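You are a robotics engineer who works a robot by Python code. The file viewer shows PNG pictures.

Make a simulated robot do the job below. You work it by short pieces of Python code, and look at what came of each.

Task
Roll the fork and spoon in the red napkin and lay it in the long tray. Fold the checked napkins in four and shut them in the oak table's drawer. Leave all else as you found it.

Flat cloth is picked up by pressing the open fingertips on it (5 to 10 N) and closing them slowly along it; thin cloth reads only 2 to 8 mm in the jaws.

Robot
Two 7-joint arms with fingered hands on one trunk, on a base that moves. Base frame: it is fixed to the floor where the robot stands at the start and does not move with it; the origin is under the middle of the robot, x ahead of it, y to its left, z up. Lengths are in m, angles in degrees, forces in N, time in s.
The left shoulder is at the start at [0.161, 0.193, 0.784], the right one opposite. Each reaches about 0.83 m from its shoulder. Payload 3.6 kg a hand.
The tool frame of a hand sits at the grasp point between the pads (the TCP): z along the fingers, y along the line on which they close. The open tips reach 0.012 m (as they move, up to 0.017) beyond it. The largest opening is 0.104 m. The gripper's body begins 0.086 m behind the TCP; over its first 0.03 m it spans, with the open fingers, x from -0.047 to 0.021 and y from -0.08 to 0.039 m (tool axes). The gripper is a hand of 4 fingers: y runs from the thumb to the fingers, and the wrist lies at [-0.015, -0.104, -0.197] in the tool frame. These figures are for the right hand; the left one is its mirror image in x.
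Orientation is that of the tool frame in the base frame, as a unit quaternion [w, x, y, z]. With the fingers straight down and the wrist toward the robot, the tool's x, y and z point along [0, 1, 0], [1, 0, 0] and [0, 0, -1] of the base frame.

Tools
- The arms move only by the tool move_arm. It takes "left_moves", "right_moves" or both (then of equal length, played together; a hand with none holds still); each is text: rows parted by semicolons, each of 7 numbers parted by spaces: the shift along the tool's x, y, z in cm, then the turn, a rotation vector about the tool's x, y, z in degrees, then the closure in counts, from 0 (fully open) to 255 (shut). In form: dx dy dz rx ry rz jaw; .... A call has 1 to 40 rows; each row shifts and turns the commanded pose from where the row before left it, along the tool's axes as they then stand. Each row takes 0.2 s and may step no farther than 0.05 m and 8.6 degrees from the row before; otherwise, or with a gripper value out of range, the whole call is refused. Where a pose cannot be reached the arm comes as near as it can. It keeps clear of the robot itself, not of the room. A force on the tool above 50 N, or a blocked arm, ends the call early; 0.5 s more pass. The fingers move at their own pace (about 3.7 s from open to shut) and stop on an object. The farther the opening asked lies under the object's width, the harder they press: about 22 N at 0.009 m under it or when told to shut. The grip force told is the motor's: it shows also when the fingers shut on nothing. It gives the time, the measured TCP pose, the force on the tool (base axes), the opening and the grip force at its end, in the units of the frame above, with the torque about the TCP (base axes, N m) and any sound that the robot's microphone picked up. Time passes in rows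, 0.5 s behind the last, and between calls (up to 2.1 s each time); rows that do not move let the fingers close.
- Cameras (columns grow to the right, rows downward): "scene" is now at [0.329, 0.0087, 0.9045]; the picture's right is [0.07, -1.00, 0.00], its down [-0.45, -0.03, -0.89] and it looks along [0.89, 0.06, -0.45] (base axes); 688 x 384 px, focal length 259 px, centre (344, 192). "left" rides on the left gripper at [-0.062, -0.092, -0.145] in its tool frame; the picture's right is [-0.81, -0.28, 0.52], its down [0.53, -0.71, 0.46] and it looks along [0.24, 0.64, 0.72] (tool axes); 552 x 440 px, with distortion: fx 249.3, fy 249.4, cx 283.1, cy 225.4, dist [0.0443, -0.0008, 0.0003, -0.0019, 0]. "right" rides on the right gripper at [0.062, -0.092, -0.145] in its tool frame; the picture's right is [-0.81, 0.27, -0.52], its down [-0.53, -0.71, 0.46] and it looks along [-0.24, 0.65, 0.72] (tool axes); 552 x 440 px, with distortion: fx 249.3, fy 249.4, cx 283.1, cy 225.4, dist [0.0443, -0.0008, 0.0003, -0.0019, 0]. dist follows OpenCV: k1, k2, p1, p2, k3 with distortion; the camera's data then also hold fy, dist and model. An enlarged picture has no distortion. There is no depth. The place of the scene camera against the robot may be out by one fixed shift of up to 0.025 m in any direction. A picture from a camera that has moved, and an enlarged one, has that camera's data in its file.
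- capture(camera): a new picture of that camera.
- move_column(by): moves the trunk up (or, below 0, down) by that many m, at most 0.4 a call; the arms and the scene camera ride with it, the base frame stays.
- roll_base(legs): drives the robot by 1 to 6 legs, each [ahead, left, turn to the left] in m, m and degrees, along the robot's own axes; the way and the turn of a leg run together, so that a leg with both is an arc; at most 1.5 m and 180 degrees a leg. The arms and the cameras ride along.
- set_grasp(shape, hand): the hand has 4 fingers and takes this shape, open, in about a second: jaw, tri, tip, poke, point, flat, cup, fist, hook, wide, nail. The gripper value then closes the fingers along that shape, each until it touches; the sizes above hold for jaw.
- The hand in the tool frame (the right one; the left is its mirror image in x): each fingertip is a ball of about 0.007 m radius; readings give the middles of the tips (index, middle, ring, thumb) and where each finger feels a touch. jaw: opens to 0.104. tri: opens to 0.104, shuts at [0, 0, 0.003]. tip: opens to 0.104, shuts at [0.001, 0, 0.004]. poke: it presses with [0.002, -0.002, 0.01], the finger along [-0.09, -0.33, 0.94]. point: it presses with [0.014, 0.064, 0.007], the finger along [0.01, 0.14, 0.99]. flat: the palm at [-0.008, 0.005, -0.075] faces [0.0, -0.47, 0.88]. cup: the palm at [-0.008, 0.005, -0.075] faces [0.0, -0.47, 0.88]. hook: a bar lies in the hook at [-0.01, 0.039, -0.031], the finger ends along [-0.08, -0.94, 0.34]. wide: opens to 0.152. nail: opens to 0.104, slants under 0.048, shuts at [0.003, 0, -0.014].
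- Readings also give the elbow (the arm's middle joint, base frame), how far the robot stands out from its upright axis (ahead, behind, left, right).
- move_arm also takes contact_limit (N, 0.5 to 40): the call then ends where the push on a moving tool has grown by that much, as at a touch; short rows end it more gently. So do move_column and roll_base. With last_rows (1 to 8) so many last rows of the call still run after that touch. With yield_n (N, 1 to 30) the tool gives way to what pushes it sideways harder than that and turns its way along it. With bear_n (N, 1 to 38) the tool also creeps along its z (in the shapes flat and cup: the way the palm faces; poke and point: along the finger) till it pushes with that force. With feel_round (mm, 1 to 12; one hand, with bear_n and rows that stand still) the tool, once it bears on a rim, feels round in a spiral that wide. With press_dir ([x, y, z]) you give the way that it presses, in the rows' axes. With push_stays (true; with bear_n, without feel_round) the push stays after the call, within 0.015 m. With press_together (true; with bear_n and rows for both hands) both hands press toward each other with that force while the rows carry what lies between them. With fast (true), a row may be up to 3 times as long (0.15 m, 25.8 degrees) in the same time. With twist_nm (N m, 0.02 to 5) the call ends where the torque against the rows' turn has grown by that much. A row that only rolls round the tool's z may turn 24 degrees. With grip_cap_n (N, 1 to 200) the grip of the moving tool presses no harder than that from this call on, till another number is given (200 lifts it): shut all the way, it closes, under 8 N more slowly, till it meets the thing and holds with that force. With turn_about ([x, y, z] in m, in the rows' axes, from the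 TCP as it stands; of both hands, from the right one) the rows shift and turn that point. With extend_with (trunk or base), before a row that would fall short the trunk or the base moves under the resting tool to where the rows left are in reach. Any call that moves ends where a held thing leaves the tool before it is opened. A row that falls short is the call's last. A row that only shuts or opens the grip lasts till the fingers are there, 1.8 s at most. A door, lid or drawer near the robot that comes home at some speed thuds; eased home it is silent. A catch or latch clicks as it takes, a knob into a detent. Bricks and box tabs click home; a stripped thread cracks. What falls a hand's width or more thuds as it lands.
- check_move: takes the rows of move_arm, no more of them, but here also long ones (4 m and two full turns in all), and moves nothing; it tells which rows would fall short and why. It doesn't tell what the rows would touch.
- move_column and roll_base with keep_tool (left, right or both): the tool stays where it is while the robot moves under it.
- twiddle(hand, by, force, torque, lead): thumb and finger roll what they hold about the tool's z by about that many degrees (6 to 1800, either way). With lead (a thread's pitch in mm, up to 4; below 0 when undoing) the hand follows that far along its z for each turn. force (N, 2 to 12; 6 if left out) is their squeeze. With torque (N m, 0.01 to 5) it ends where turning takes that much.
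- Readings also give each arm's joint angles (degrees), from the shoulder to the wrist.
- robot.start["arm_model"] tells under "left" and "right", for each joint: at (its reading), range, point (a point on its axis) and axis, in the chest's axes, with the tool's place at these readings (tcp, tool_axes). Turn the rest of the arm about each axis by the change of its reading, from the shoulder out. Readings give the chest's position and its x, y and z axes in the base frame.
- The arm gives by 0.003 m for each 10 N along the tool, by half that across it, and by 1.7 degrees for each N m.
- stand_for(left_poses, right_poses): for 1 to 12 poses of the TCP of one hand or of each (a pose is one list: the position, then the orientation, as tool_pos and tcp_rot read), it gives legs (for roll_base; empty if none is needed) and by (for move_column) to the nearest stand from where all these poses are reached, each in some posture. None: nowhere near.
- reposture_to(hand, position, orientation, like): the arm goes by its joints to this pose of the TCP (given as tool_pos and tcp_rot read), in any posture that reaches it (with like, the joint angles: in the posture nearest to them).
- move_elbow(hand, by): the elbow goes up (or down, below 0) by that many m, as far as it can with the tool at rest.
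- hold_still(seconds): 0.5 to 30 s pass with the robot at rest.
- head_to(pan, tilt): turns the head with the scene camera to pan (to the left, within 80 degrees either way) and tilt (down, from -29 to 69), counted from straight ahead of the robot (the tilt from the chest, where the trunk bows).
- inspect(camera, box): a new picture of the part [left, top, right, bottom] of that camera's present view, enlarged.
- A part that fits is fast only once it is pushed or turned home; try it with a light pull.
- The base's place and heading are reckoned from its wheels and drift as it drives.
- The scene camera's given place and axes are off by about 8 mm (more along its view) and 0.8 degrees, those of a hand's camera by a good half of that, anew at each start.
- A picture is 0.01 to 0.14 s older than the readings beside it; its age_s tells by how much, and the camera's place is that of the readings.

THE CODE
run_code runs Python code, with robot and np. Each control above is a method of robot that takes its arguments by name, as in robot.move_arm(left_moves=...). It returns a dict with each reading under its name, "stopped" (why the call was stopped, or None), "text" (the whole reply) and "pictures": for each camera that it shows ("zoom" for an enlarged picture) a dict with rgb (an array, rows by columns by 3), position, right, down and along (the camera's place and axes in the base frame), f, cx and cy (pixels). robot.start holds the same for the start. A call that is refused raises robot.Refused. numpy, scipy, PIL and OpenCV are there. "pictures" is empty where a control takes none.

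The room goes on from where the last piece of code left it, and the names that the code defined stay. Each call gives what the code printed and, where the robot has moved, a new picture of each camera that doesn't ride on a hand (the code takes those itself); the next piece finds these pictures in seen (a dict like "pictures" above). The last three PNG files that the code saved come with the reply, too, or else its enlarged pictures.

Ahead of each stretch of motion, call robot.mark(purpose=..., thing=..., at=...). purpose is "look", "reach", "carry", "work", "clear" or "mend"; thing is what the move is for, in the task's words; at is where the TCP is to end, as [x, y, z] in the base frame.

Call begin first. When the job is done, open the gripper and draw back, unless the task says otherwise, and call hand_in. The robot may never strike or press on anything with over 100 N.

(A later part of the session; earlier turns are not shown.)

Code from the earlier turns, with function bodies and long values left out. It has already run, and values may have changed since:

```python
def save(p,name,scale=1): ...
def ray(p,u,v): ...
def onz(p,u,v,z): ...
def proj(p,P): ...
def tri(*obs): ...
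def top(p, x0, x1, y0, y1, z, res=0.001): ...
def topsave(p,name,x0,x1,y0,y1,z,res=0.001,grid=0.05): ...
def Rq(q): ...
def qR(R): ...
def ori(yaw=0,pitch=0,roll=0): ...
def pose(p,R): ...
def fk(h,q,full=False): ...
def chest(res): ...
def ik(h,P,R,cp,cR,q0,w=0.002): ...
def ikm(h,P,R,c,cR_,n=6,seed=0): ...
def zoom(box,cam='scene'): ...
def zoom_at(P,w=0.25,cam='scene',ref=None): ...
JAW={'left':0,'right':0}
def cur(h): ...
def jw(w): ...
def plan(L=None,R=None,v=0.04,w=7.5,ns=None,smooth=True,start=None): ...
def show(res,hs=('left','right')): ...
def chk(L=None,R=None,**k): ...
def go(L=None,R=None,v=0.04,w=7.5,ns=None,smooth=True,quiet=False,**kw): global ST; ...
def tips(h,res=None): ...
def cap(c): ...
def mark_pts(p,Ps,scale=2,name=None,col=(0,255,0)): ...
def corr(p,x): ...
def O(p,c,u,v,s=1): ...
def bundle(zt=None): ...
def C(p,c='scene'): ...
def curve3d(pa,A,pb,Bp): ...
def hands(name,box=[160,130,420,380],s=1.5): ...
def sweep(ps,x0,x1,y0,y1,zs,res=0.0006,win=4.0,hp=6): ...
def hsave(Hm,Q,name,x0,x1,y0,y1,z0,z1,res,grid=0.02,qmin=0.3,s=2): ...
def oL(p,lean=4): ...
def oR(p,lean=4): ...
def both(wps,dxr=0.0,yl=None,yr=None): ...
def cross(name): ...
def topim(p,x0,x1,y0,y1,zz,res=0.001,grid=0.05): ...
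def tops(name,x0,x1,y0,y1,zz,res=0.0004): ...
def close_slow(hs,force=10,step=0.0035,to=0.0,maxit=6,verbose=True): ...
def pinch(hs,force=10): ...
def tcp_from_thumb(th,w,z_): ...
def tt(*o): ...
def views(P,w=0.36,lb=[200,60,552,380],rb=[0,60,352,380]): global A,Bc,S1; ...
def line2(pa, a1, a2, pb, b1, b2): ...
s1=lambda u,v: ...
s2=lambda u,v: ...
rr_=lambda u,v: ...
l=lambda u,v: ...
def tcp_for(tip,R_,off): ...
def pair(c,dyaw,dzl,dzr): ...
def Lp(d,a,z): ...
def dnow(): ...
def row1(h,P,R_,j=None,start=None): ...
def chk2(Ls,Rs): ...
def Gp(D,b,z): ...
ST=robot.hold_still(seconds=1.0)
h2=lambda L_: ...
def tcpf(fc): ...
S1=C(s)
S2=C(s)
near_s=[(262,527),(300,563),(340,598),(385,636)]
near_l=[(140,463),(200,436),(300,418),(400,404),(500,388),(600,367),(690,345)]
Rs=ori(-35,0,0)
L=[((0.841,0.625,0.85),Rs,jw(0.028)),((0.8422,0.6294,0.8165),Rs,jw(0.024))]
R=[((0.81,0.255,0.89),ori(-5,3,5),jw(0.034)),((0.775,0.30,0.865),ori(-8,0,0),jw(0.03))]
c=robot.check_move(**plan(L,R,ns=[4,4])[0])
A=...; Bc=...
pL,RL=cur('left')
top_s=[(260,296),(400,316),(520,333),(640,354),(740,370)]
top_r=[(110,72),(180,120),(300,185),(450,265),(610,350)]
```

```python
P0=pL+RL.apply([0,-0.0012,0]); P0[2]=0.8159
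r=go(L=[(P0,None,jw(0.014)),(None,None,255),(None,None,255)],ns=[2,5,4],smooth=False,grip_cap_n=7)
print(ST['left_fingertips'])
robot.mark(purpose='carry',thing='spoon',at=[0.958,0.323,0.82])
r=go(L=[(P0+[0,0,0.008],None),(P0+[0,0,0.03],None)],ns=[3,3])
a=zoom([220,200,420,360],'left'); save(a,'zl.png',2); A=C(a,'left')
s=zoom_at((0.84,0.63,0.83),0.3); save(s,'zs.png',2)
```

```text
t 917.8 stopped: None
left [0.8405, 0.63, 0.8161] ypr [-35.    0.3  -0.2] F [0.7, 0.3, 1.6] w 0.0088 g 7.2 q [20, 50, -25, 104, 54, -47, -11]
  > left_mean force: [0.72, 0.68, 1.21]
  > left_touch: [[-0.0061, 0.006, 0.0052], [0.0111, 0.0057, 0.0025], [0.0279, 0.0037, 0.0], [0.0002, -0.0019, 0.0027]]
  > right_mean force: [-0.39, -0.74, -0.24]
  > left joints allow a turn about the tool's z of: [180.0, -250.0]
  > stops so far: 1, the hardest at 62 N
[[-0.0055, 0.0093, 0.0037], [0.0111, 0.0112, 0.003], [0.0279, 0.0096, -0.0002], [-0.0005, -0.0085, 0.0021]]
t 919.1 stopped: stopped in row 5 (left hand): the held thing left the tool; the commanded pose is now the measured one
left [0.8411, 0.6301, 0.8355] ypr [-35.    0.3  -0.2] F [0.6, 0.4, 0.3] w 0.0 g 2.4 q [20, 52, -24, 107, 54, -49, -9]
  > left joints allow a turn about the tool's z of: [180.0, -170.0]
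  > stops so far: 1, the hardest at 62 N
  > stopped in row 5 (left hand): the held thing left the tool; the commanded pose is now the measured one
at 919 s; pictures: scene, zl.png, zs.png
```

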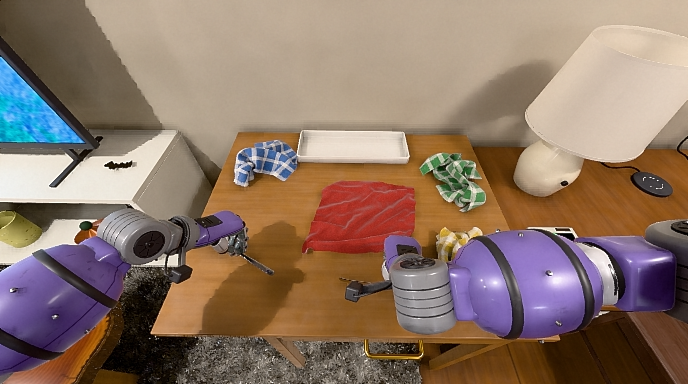

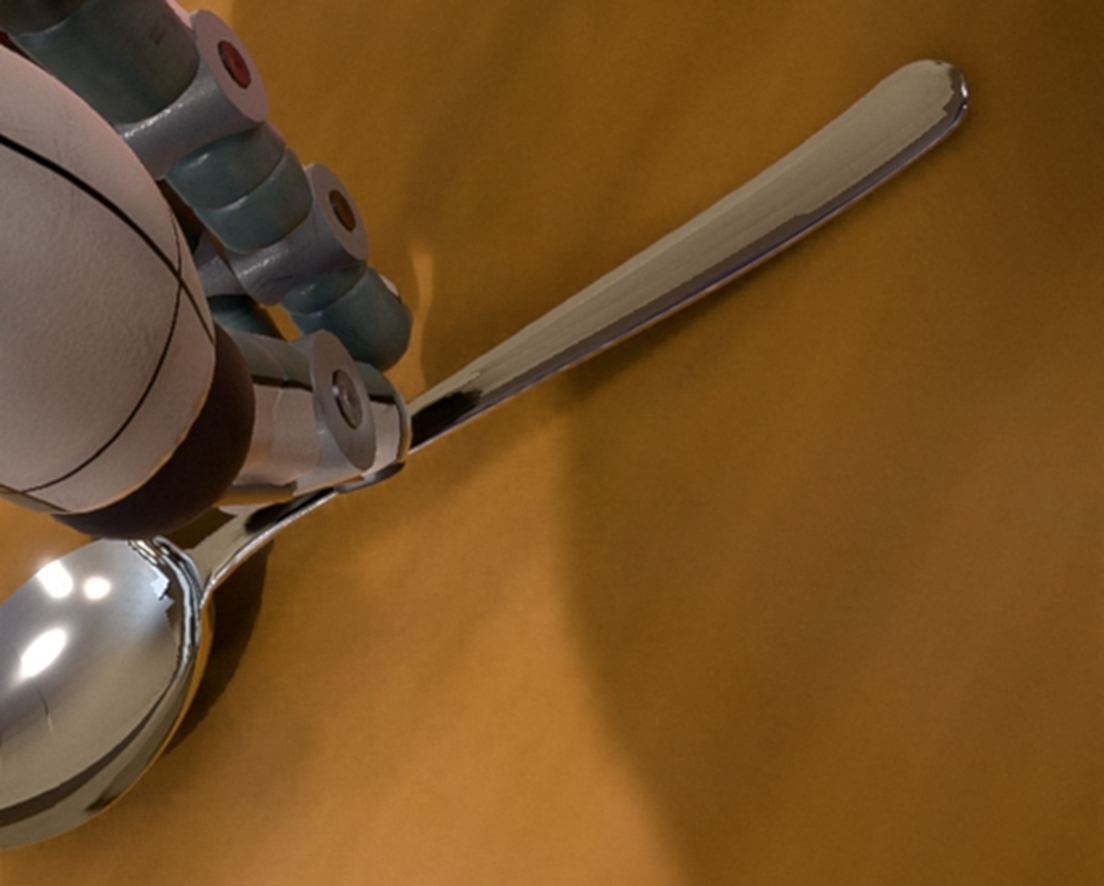

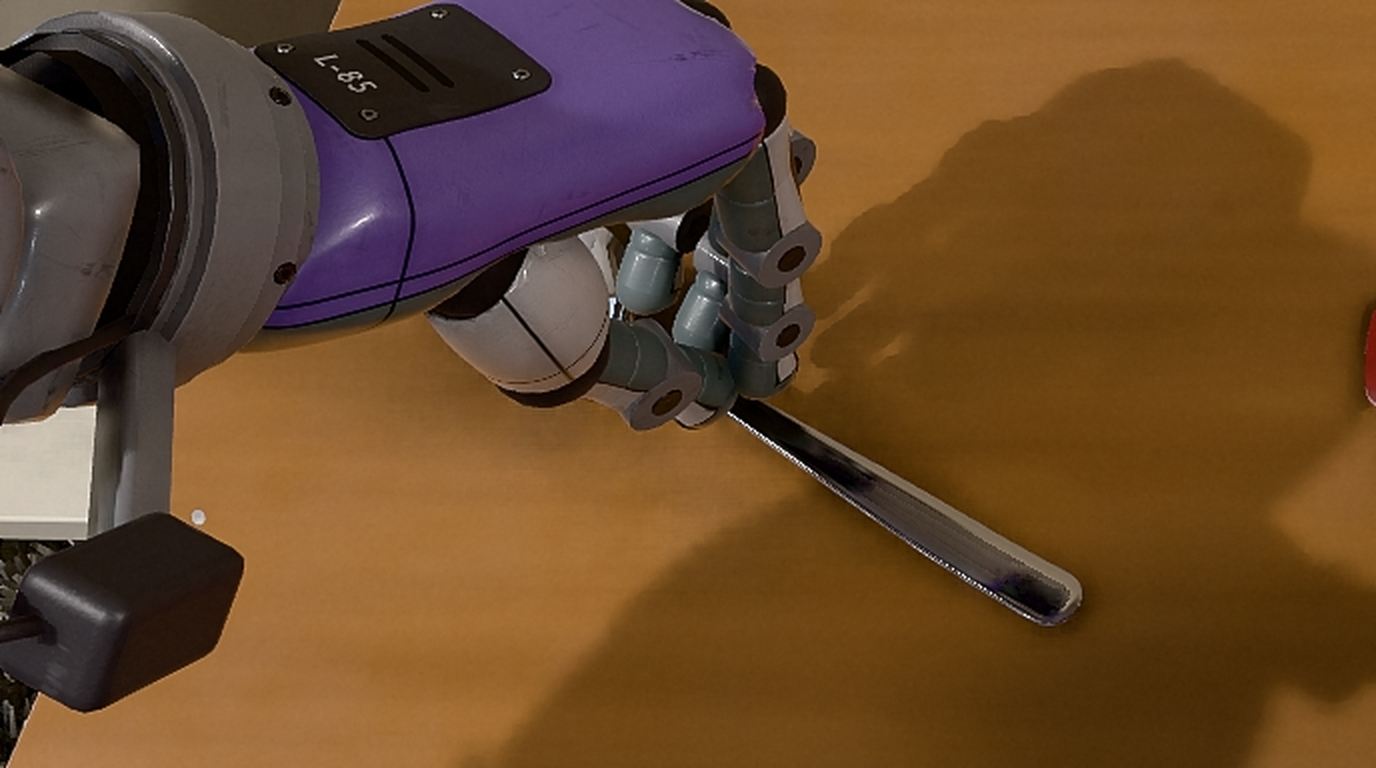

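```python
En=onz(A,955/2,80/2,0.8055); Nk=onz(A,198/2,580/2,0.8135); Md=onz(A,430/2,420/2,0.813)
d=(Nk-En); d[2]=0; print(En,Nk,Md,np.linalg.norm(d)); d/=np.linalg.norm(d)
yaw=-np.degrees(np.arctan2(d[0],d[1])); G=Nk-0.036*d; print(yaw,G)
Rs=ori(yaw,0,0); P0=np.array([G[0],G[1],0.8135])+Rs.apply([0,-0.0005,0])
robot.mark(purpose='mend',thing='spoon',at=P0.round(3).tolist())
r=go(L=[(P0+[0,0,0.018],Rs,jw(0.022)),(P0,Rs,jw(0.02)),(None,None,255),(None,None,255)],ns=[5,3,6,4],smooth=False,grip_cap_n=7)
print(ST['left_fingertips'])
a=zoom([220,200,420,360],'left'); save(a,'zl.png',2); A=C(a,'left')
```

```text
[0.7967 0.5537 0.8055] [0.8595 0.6639 0.8135] [0.8382 0.6273 0.813 ] 0.12683683321320857
-29.631038393269996 [0.8417 0.6326 0.8135]
t 925.0 stopped: None
left [0.8414, 0.6329, 0.8135] ypr [-29.8   0.1   0.2] F [0.8, 0.7, 0.8] w 0.0008 g 3.1 q [18, 49, -24, 105, 47, -48, -4]
  > left_mean force: [0.7, 0.71, 0.76]
  > right_mean force: [-0.45, -0.77, -0.27]
  > left joints allow a turn about the tool's z of: [180.0, -240.0]
  > stops so far: 1, the hardest at 62 N
[[-0.0064, 0.0052, 0.0032], [0.0108, 0.0046, 0.0029], [0.0283, 0.0009, 0.0005], [-0.0004, -0.0054, 0.0023]]
at 925 s; pictures: scene, zl.png
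```

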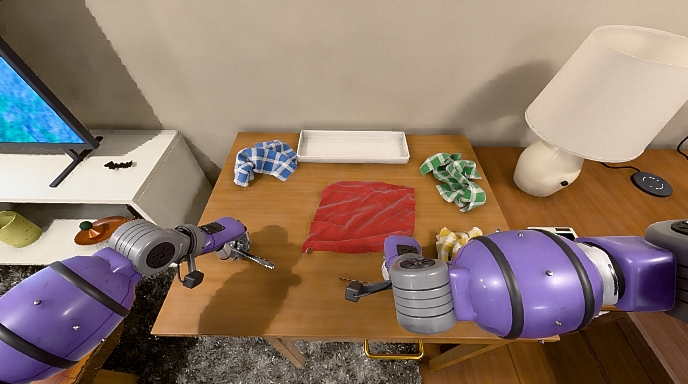

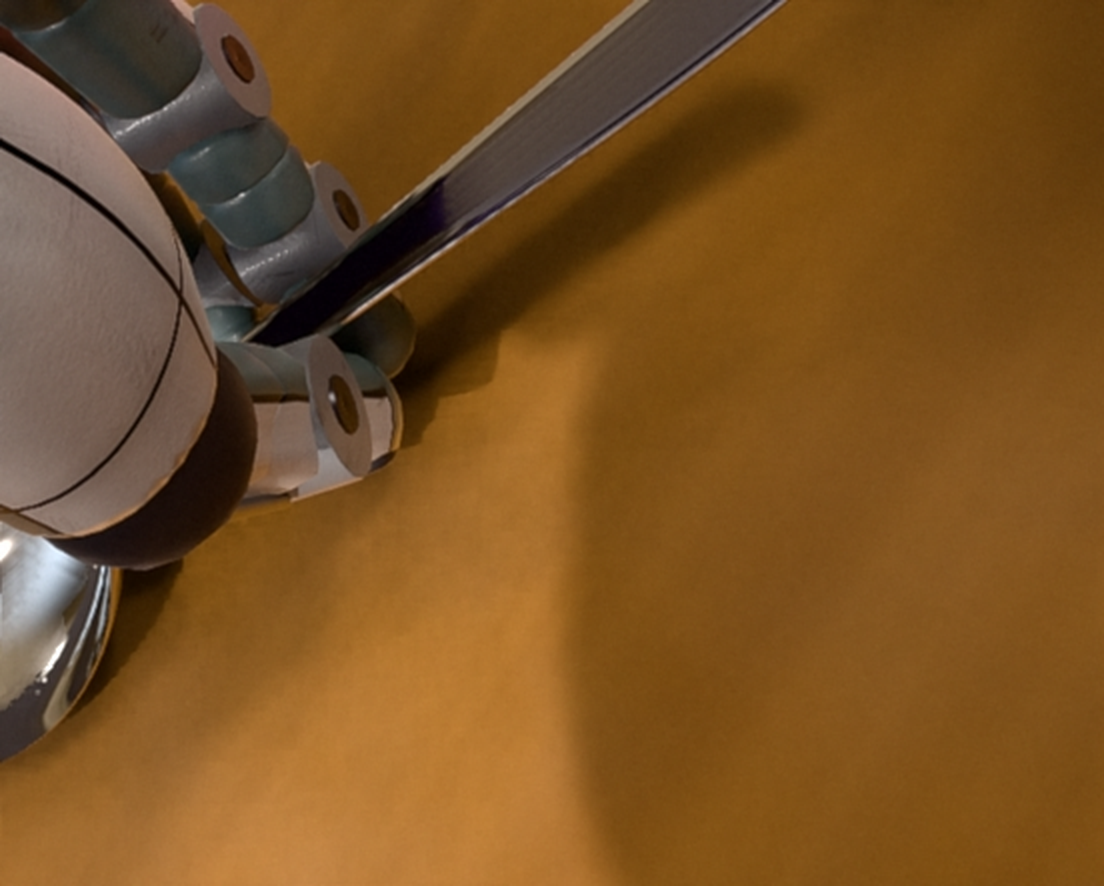

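```python
robot.mark(purpose='carry',thing='spoon',at=[0.958,0.323,0.82])
pL,RL=cur('left')
r=go(L=[(pL+[0,0,0.010],ori(-29.7,-6,0)),(pL+[0,0,0.028],ori(-29.7,-18,3))],ns=[5,8])
print(ST['left_fingertips'])
a=zoom([160,150,460,390],'left'); save(a,'zl.png',2); A=C(a,'left')
s=zoom_at((0.84,0.63,0.83),0.3); save(s,'zs.png',2); S1=C(s)
b=cap('right'); save(b,'zr.png',2); Bc=C(b,'right')
```

```text
t 927.9 stopped: None
left [0.8411, 0.6336, 0.8414] ypr [-29.5 -18.1   2.8] F [0.8, 0.4, 0.2] w 0.0 g 3.0 q [34, 45, -31, 104, 44, -76, 1]
  > left_touch: [-, -, [0.0251, -0.0027, 0.0032], -]
  > left joints allow a turn about the tool's z of: [170.0, -210.0]
  > stops so far: 1, the hardest at 62 N
[[-0.006, 0.0053, 0.004], [0.0108, 0.0046, 0.0029], [0.0274, 0.0015, 0.0014], [-0.0006, -0.006, 0.0013]]
at 928 s; pictures: scene, zl.png, zs.png, zr.png
```

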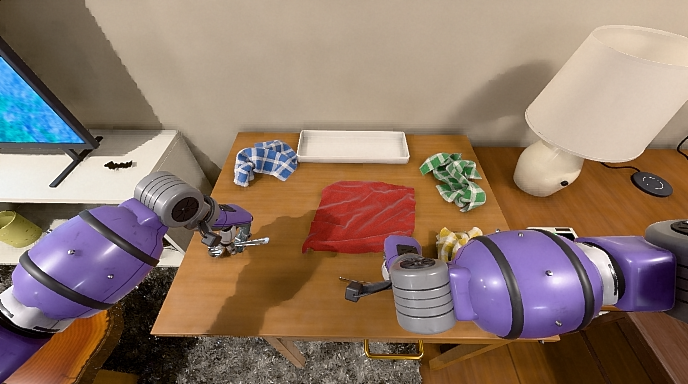

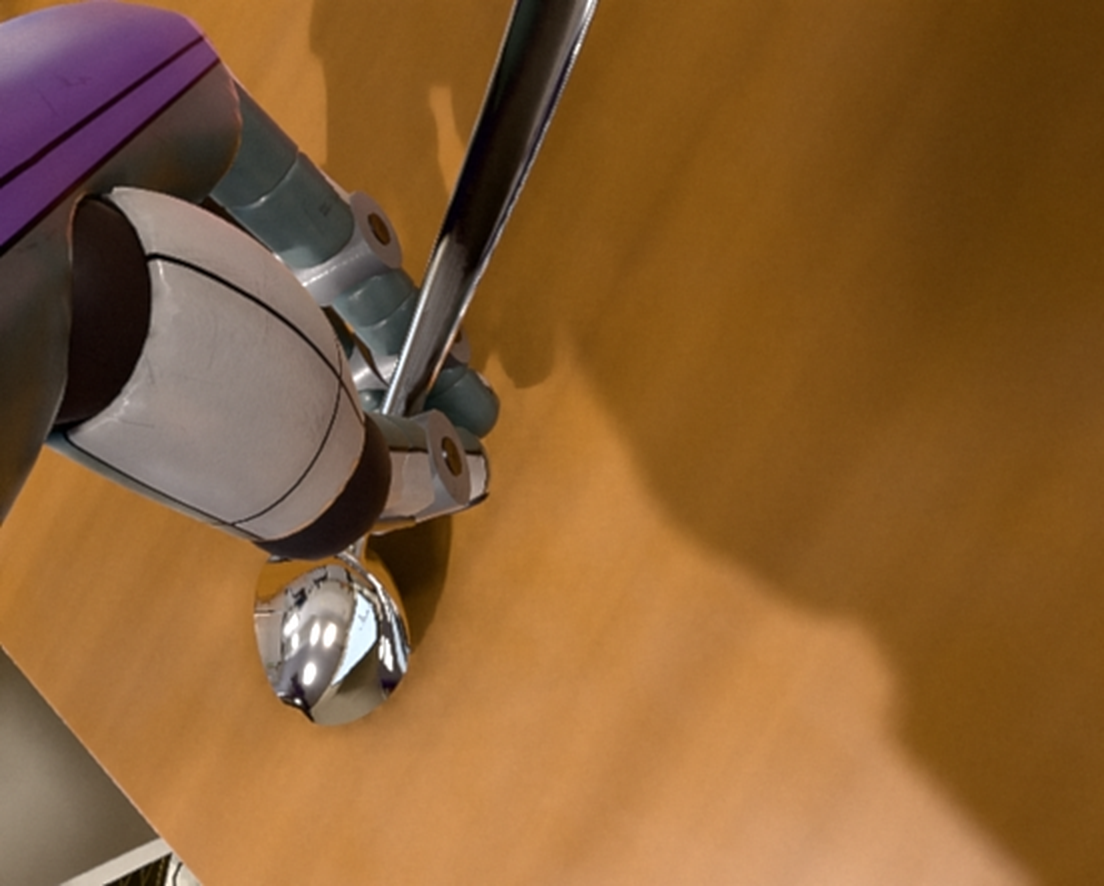

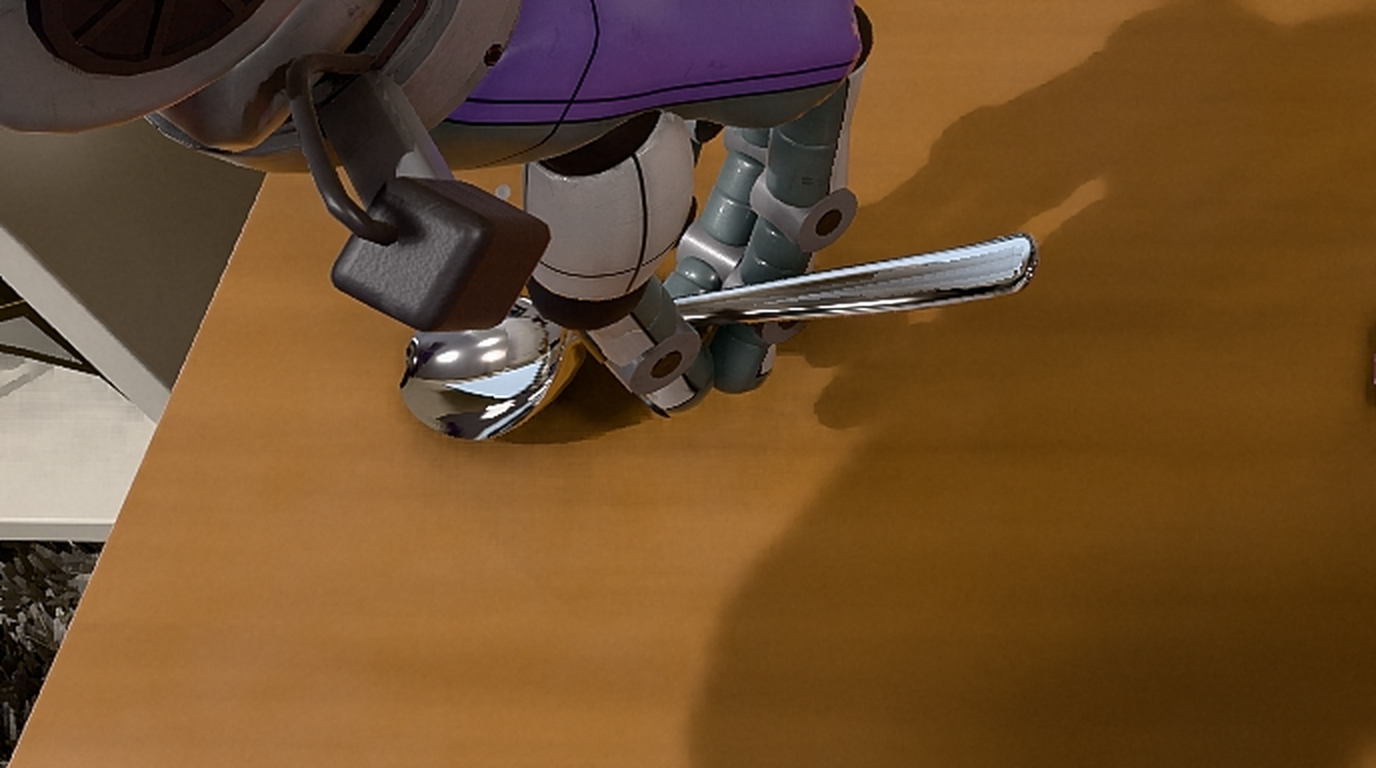

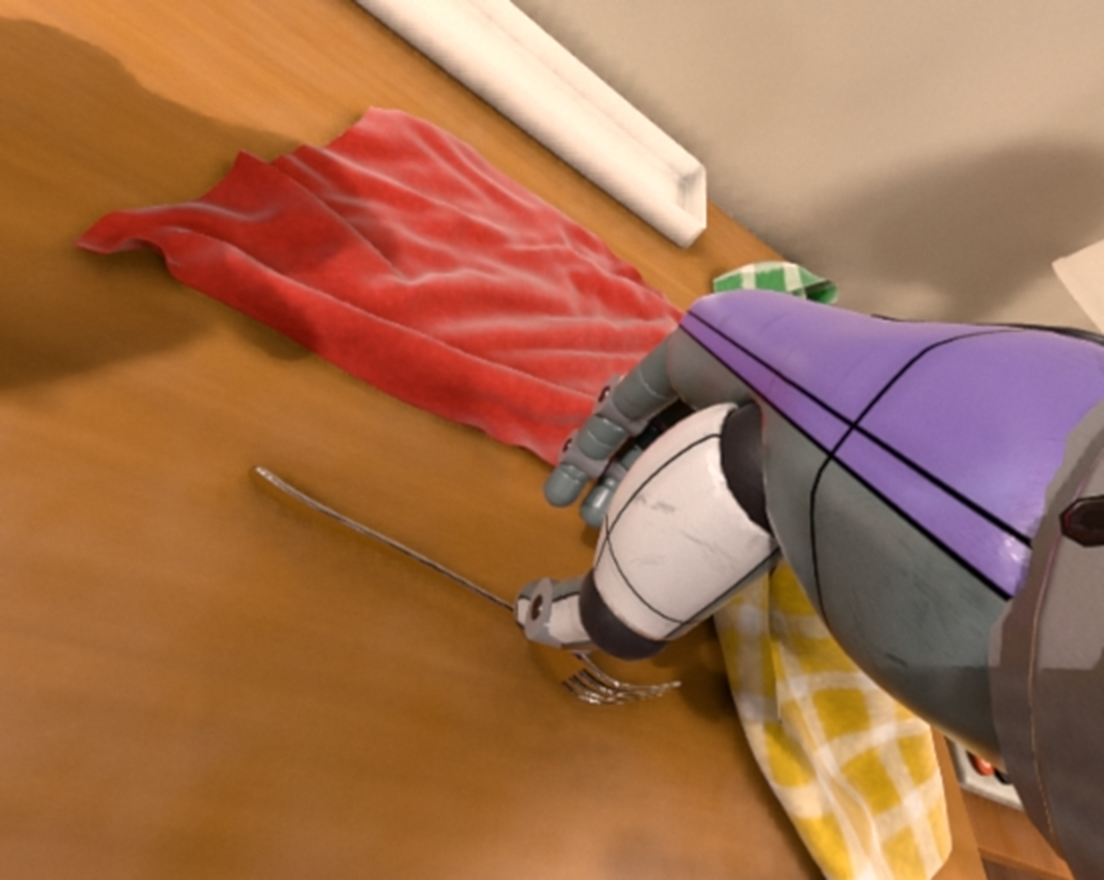

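```python
robot.mark(purpose='mend',thing='spoon',at=[0.841,0.633,0.86])
pL,RL=cur('left')
r=go(L=[((0.8412,0.6332,0.822),ori(-29.7,-5,0)),((0.8412,0.633,0.8135),ori(-29.7,0,0)),(None,None,jw(0.03)),(None,None),((0.842,0.634,0.855),ori(-29.7,3,0),jw(0.034))],ns=[4,3,8,1,3],smooth=False)
ST=robot.set_grasp(shape='tri',hand='left'); JAW['left']=0
a=zoom([200,200,460,408],'left'); save(a,'zl.png',2); A=C(a,'left')
s=zoom_at((0.84,0.63,0.83),0.3); save(s,'zs.png',2); S1=C(s)
print(ST['left_fingertips'])
```

```text
t 932.9 stopped: None
left [0.842, 0.6337, 0.855] ypr [-29.6   2.6   0.2] F [0.7, 0.7, 0.0] w 0.0344 g 0.1 q [17, 53, -20, 112, 49, -49, -1]
  > left joints allow a turn about the tool's z of: [190.0, -160.0]
  > stops so far: 1, the hardest at 62 N
[[-0.0084, 0.0586, 0.0022], [0.0088, 0.058, 0.0043], [0.0245, -0.0088, -0.0514], [-0.0001, -0.059, 0.0022]]
at 934 s; pictures: scene, zl.png, zs.png
```

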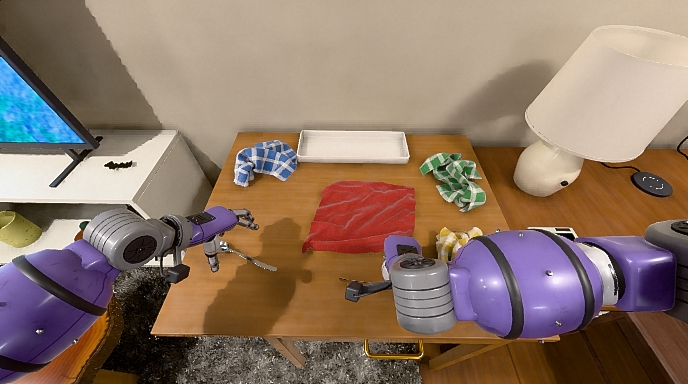

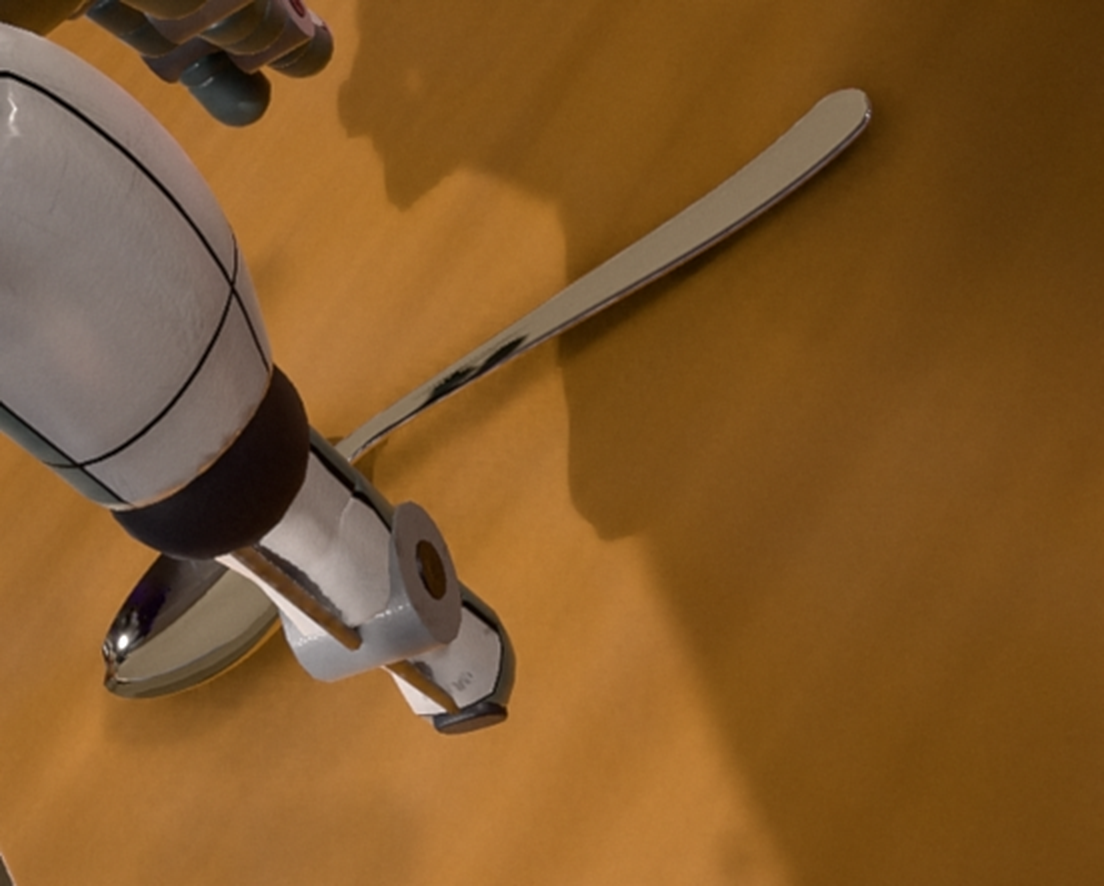

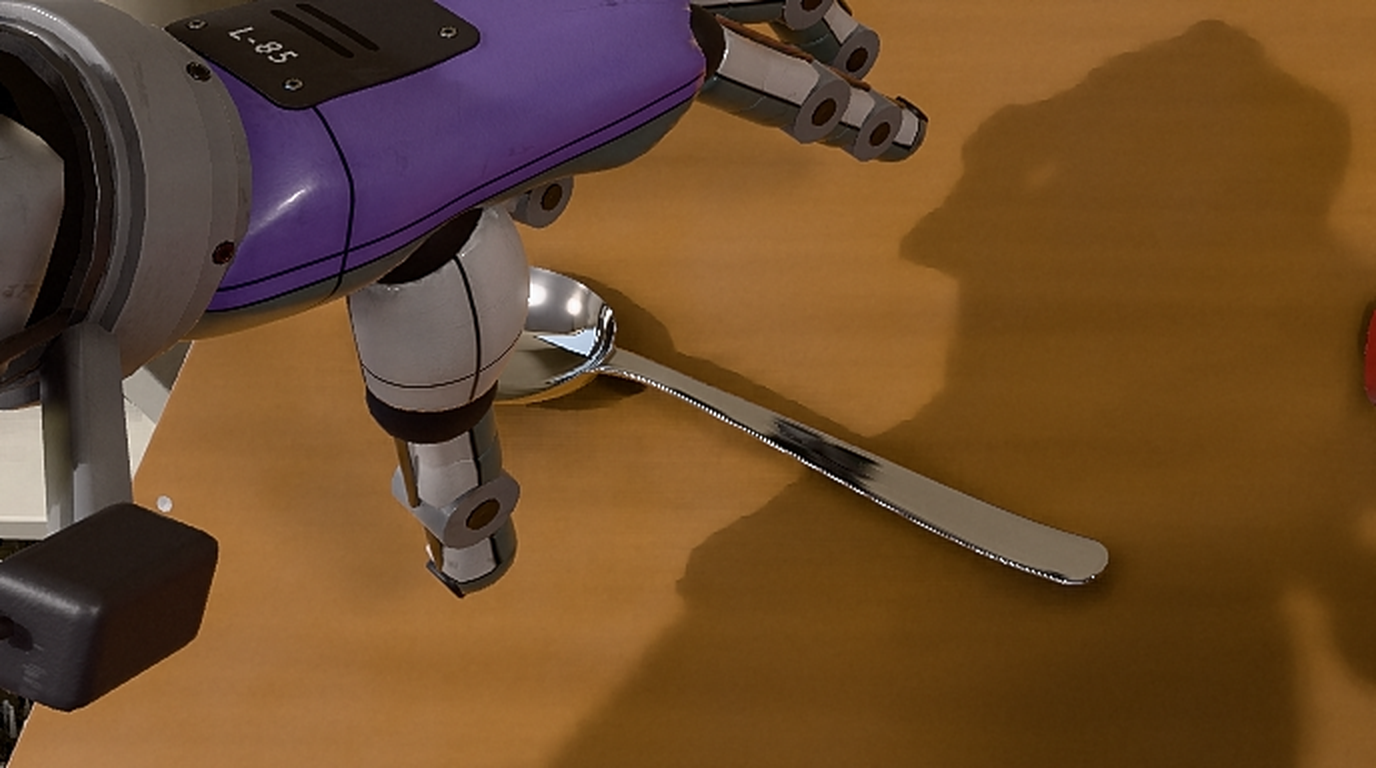

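```python
En=onz(A,862/2,100/2,0.8055); Nk=onz(A,345/2,450/2,0.8135)
d=(Nk-En); d[2]=0; print(En,Nk,np.linalg.norm(d), onz(S1,1103/2,567/2,0.8055),onz(S1,603/2,358/2,0.8125)); d/=np.linalg.norm(d)
yaw=-np.degrees(np.arctan2(d[0],d[1])); G=En+0.100*d; print(yaw,G)
A0=C(zoom([260,240,380,336],'left'),'left'); save(A0,'z0.png',2)
Rs=ori(yaw,3,2); P0=np.array([G[0],G[1],0.8162])
robot.mark(purpose='reach',thing='spoon',at=P0.round(3).tolist())
r=go(L=[(P0+[0,0,0.02],Rs,jw(0.04)),(P0,Rs,jw(0.026))],ns=[11,4],smooth=False)
ST=robot.hold_still(seconds=0.5)
A1=C(zoom([260,210,380,306],'left'),'left'); save(A1,'z1.png',2)
print(ST['left_fingertips'],tips('left'))
```

```text
[0.806  0.548  0.8055] [0.8522 0.6577 0.8135] 0.11910302773976332 [0.8073 0.5456 0.8055] [0.8541 0.6672 0.8125]
-22.858497537992545 [0.8448 0.6401 0.8055]
t 937.3 stopped: None
left [0.8442, 0.64, 0.8165] ypr [-22.9   3.2   1.6] F [0.7, 0.5, 0.6] w 0.0253 g 0.1 q [13, 47, -20, 108, 38, -46, 5]
  > left joints allow a turn about the tool's z of: [190.0, -240.0]
  > stops so far: 1, the hardest at 62 N
[[-0.0086, 0.0194, 0.0033], [0.0088, 0.0196, 0.004], [0.0251, -0.0076, -0.0547], [-0.0004, -0.0209, 0.0023]] [[0.8589 0.6245 0.8142]
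 [0.8659 0.6404 0.814 ]
 [0.8435 0.6658 0.8714]
 [0.825  0.6477 0.8131]]
at 938 s; pictures: scene, z0.png, z1.png
```

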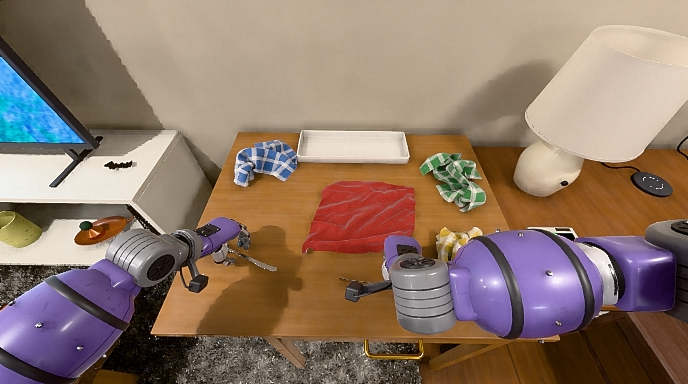

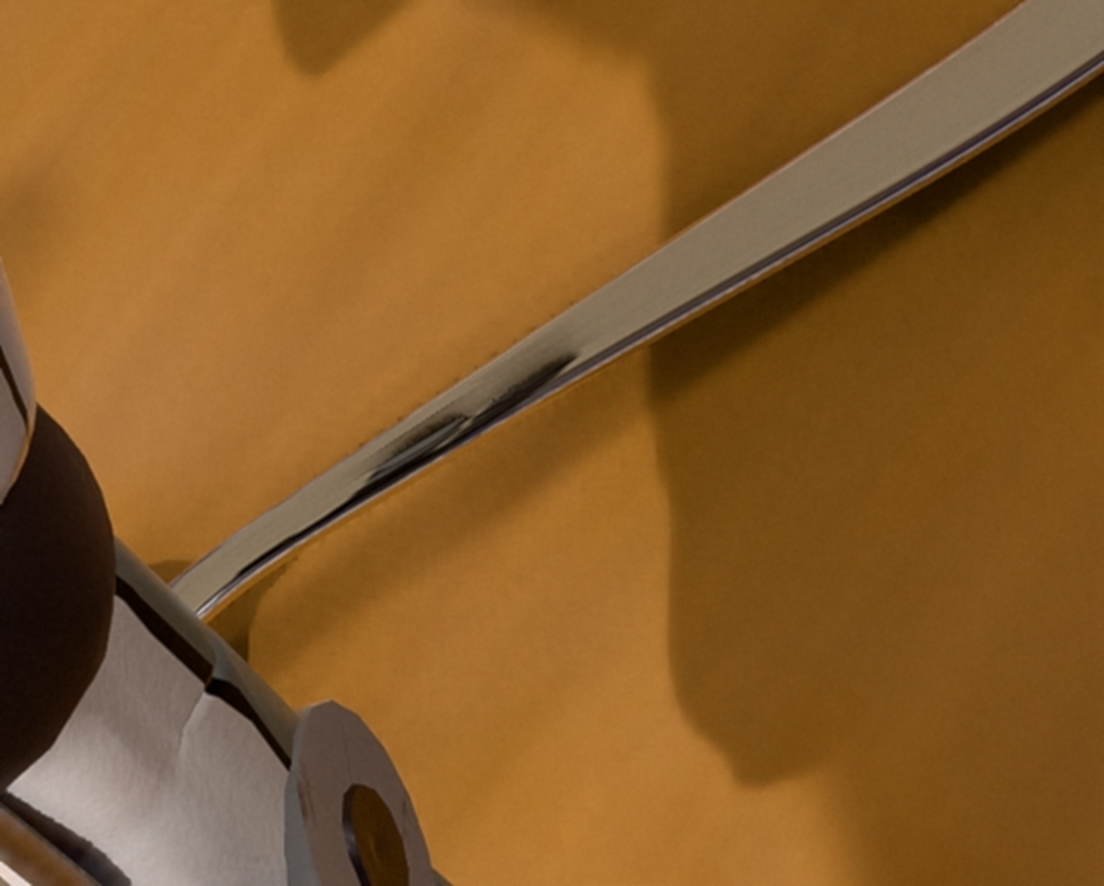

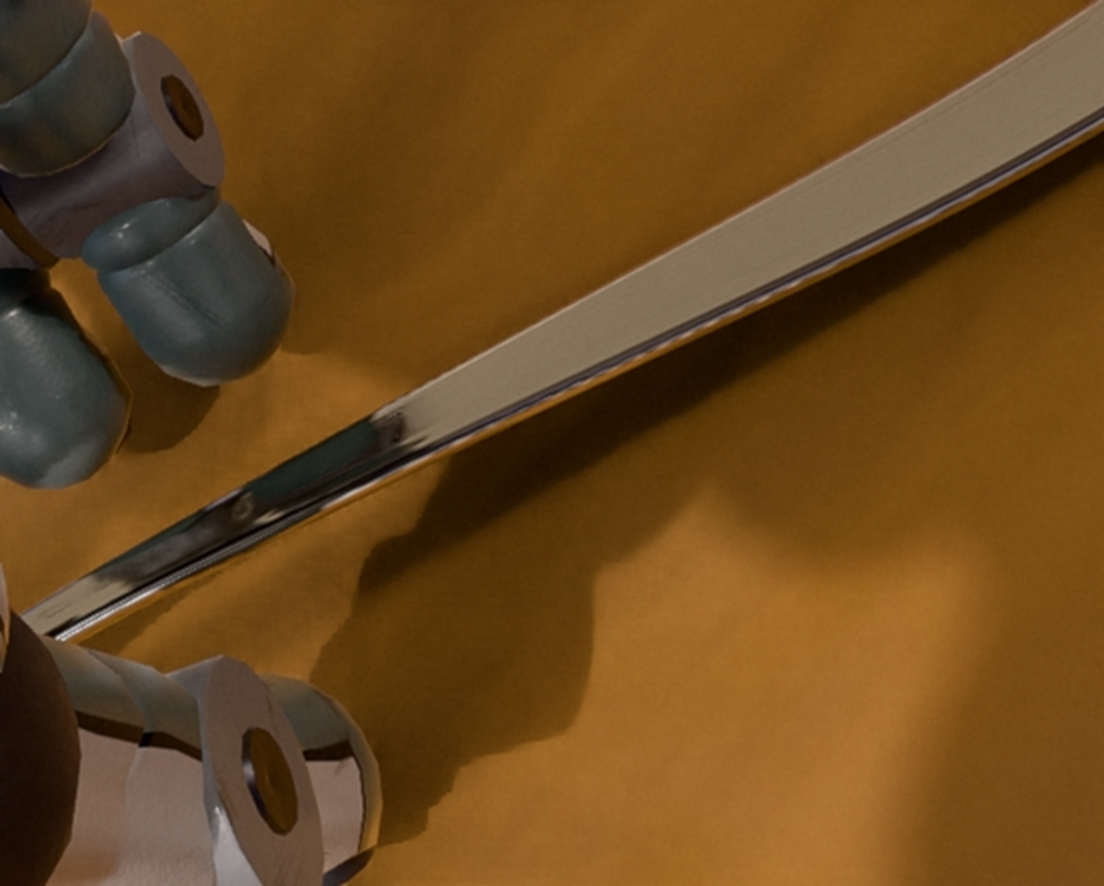

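```python
far0=[(170,585),(240,528),(330,468),(440,394),(560,315),(700,222),(850,122),(1025,0)]
far1=[(22,614),(120,553),(240,487),(400,398),(600,290),(800,176),(1000,63),(1100,2)]
near0=[(200,617),(260,568),(350,513),(480,432),(600,362),(750,280),(900,192),(1100,65)]
near1=[(58,639),(180,579),(320,510),(460,441),(700,331),(900,231),(1100,120)]
pL,RL=cur('left')
for nm,(a_,b_) in dict(far=(far1,far0),near=(near1,near0)).items():
    for P,e in curve3d(A1,h2(a_),A0,h2(b_)): print(nm,P.round(4),RL.inv().apply(P-pL).round(4),e)
```

```text
far [0.852  0.6535 0.8147] [0.0155 0.0018 0.0024] [0.0, 0.0]
far [0.8488 0.6445 0.8137] [0.006  0.0023 0.0032] [0.0, 0.0]
far [0.8453 0.6342 0.8115] [-0.005   0.003   0.0051] [0.0, 0.0]
far [0.8411 0.6206 0.8081] [-0.0193  0.0042  0.0082] [0.0001, 0.0001]
far [0.8357 0.6037 0.8039] [-0.037   0.0056  0.012 ] [0.0001, 0.0001]
far [0.8283 0.5873 0.8031] [-0.055   0.005   0.0123] [0.0, 0.0]
far [0.824  0.5704 0.7982] [-0.0723  0.0073  0.0169] [0.0001, 0.0001]
far [0.822  0.5655 0.7979] [-0.0777  0.0074  0.017 ] [0.0033, 0.0033]
near [0.8453 0.6521 0.8168] [ 0.0117 -0.0038 -0.0001] [0.0, 0.0]
near [0.8427 0.6425 0.813 ] [ 0.0018 -0.0026  0.0035] [0.0, 0.0]
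near [0.8397 0.6314 0.8088] [-0.0098 -0.0013  0.0075] [0.0, 0.0]
near [0.8339 0.62   0.8079] [-0.0225 -0.0022  0.008 ] [0.0, 0.0]
near [0.8253 0.6019 0.8047] [-0.0427 -0.0033  0.0106] [0.0, 0.0]
near [0.819  0.5868 0.8019] [-0.0591 -0.0033  0.013 ] [0.0, 0.0]
near [0.8121 0.5722 0.8015] [-0.0752 -0.0041  0.0129] [0.0003, 0.0003]
at 938 s; pictures: none, as the robot has not moved
```

```python
P0=pL+RL.apply([0,0.0005,0]); P0[2]=0.8161
r=go(L=[(P0,None,jw(0.012)),(None,None,255),(None,None,255)],ns=[3,5,3],smooth=False,grip_cap_n=5)
print(ST['left_fingertips'])
if ST['left_gripper_width']>0.003:
    robot.mark(purpose='carry',thing='spoon',at=[0.958,0.33,0.82])
    r=go(L=[(P0+[0,0,0.008],None),(P0+[0,0,0.024],None)],ns=[3,2])
    print(ST['left_fingertips'])
a=zoom([160,150,460,390],'left'); save(a,'zl.png',2); A=C(a,'left')
```

```text
t 941.2 stopped: None
left [0.8452, 0.6399, 0.8155] ypr [-22.9   3.2   1.6] F [0.9, 0.7, 0.8] w 0.0078 g 4.8 q [14, 47, -20, 108, 38, -46, 5]
  > left_mean force: [0.68, 0.58, 0.81]
  > left_touch: [[-0.0082, 0.0036, 0.0032], [0.0092, 0.0038, 0.0006], -, [0.0002, -0.0025, 0.0003]]
  > right_mean force: [-0.52, -0.81, -0.27]
  > left joints allow a turn about the tool's z of: [190.0, -240.0]
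  > stops so far: 1, the hardest at 62 N
[[-0.0081, 0.0106, 0.0048], [0.0089, 0.0091, 0.0032], [0.0248, -0.0042, -0.0642], [-0.0004, -0.0089, 0.0018]]
t 942.6 stopped: None
left [0.8449, 0.6391, 0.8404] ypr [-22.9   3.2   1.6] F [0.8, 0.7, 0.0] w 0.0069 g 2.4 q [14, 49, -18, 112, 38, -49, 7]
  > left joints allow a turn about the tool's z of: [200.0, -170.0]
  > stops so far: 1, the hardest at 62 N
[[-0.0082, 0.008, 0.0024], [0.0096, 0.0083, 0.002], [0.0248, -0.0042, -0.0642], [0.0001, -0.0069, 0.0025]]
at 943 s; pictures: scene, zl.png
```

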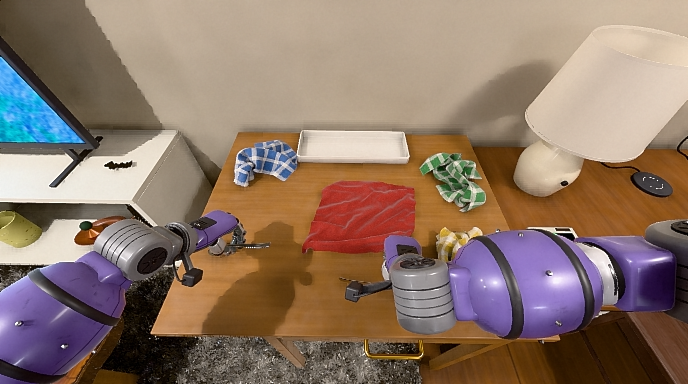

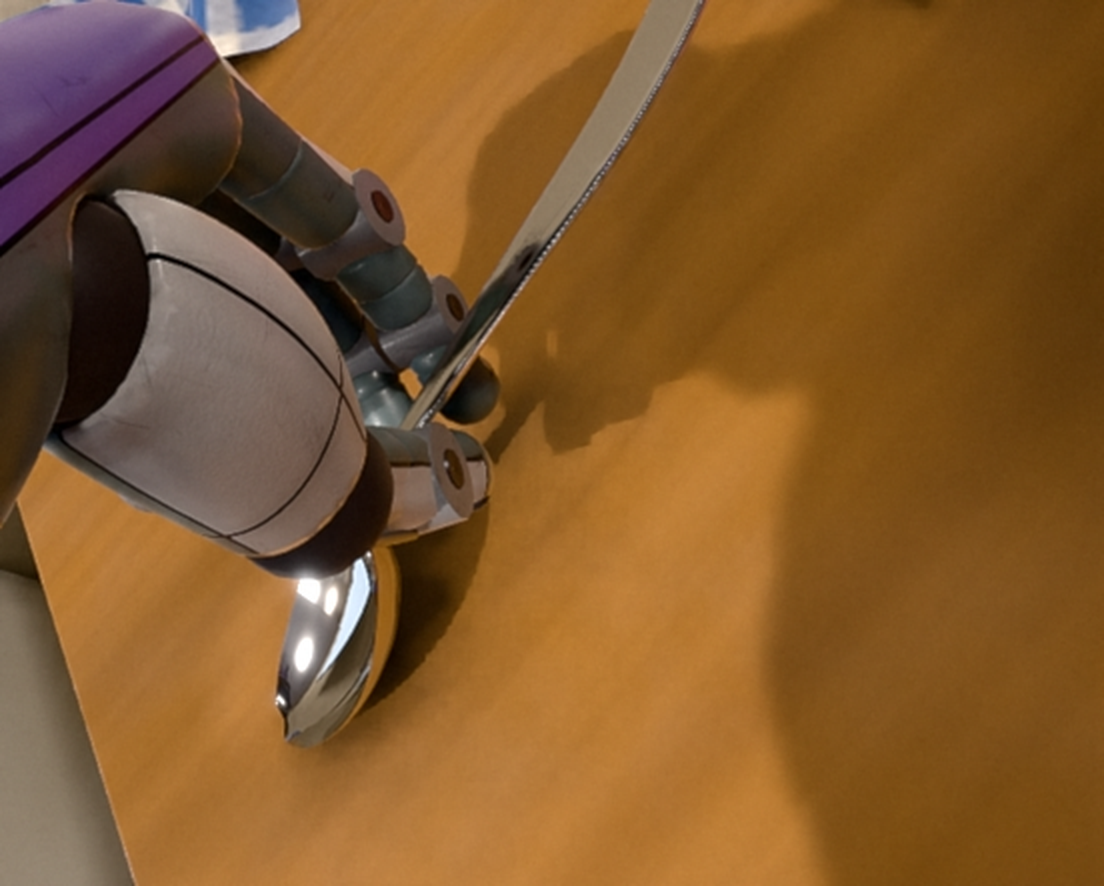

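```python
robot.mark(purpose='mend',thing='spoon',at=[0.847,0.645,0.818])
pL,RL=cur('left')
r=go(L=[((0.8452,0.64,0.8185),None,jw(0.002)),((0.8452,0.64,0.8175),None,jw(0.018)),(None,None)],ns=[5,5,2],smooth=False)
A1=C(zoom([200,200,460,408],'left'),'left'); save(A1,'z1.png',2)
s=zoom_at((0.84,0.63,0.83),0.3); save(s,'zs.png',2); S1=C(s)
print(ST['left_fingertips'])
```

```text
t 945.3 stopped: None
left [0.8452, 0.6405, 0.8174] ypr [-22.9   3.2   1.6] F [0.8, 0.6, 0.9] w 0.019 g 0.1 q [14, 47, -20, 108, 38, -46, 5]
  > left_mean force: [0.81, 0.57, 0.83]
  > right_mean force: [-0.5, -0.84, -0.24]
  > left joints allow a turn about the tool's z of: [190.0, -240.0]
  > stops so far: 1, the hardest at 62 N
[[-0.0084, 0.0159, 0.0033], [0.0092, 0.0159, 0.0043], [0.0245, -0.0066, -0.056], [0.0005, -0.0161, 0.003]]
at 945 s; pictures: scene, z1.png, zs.png
```

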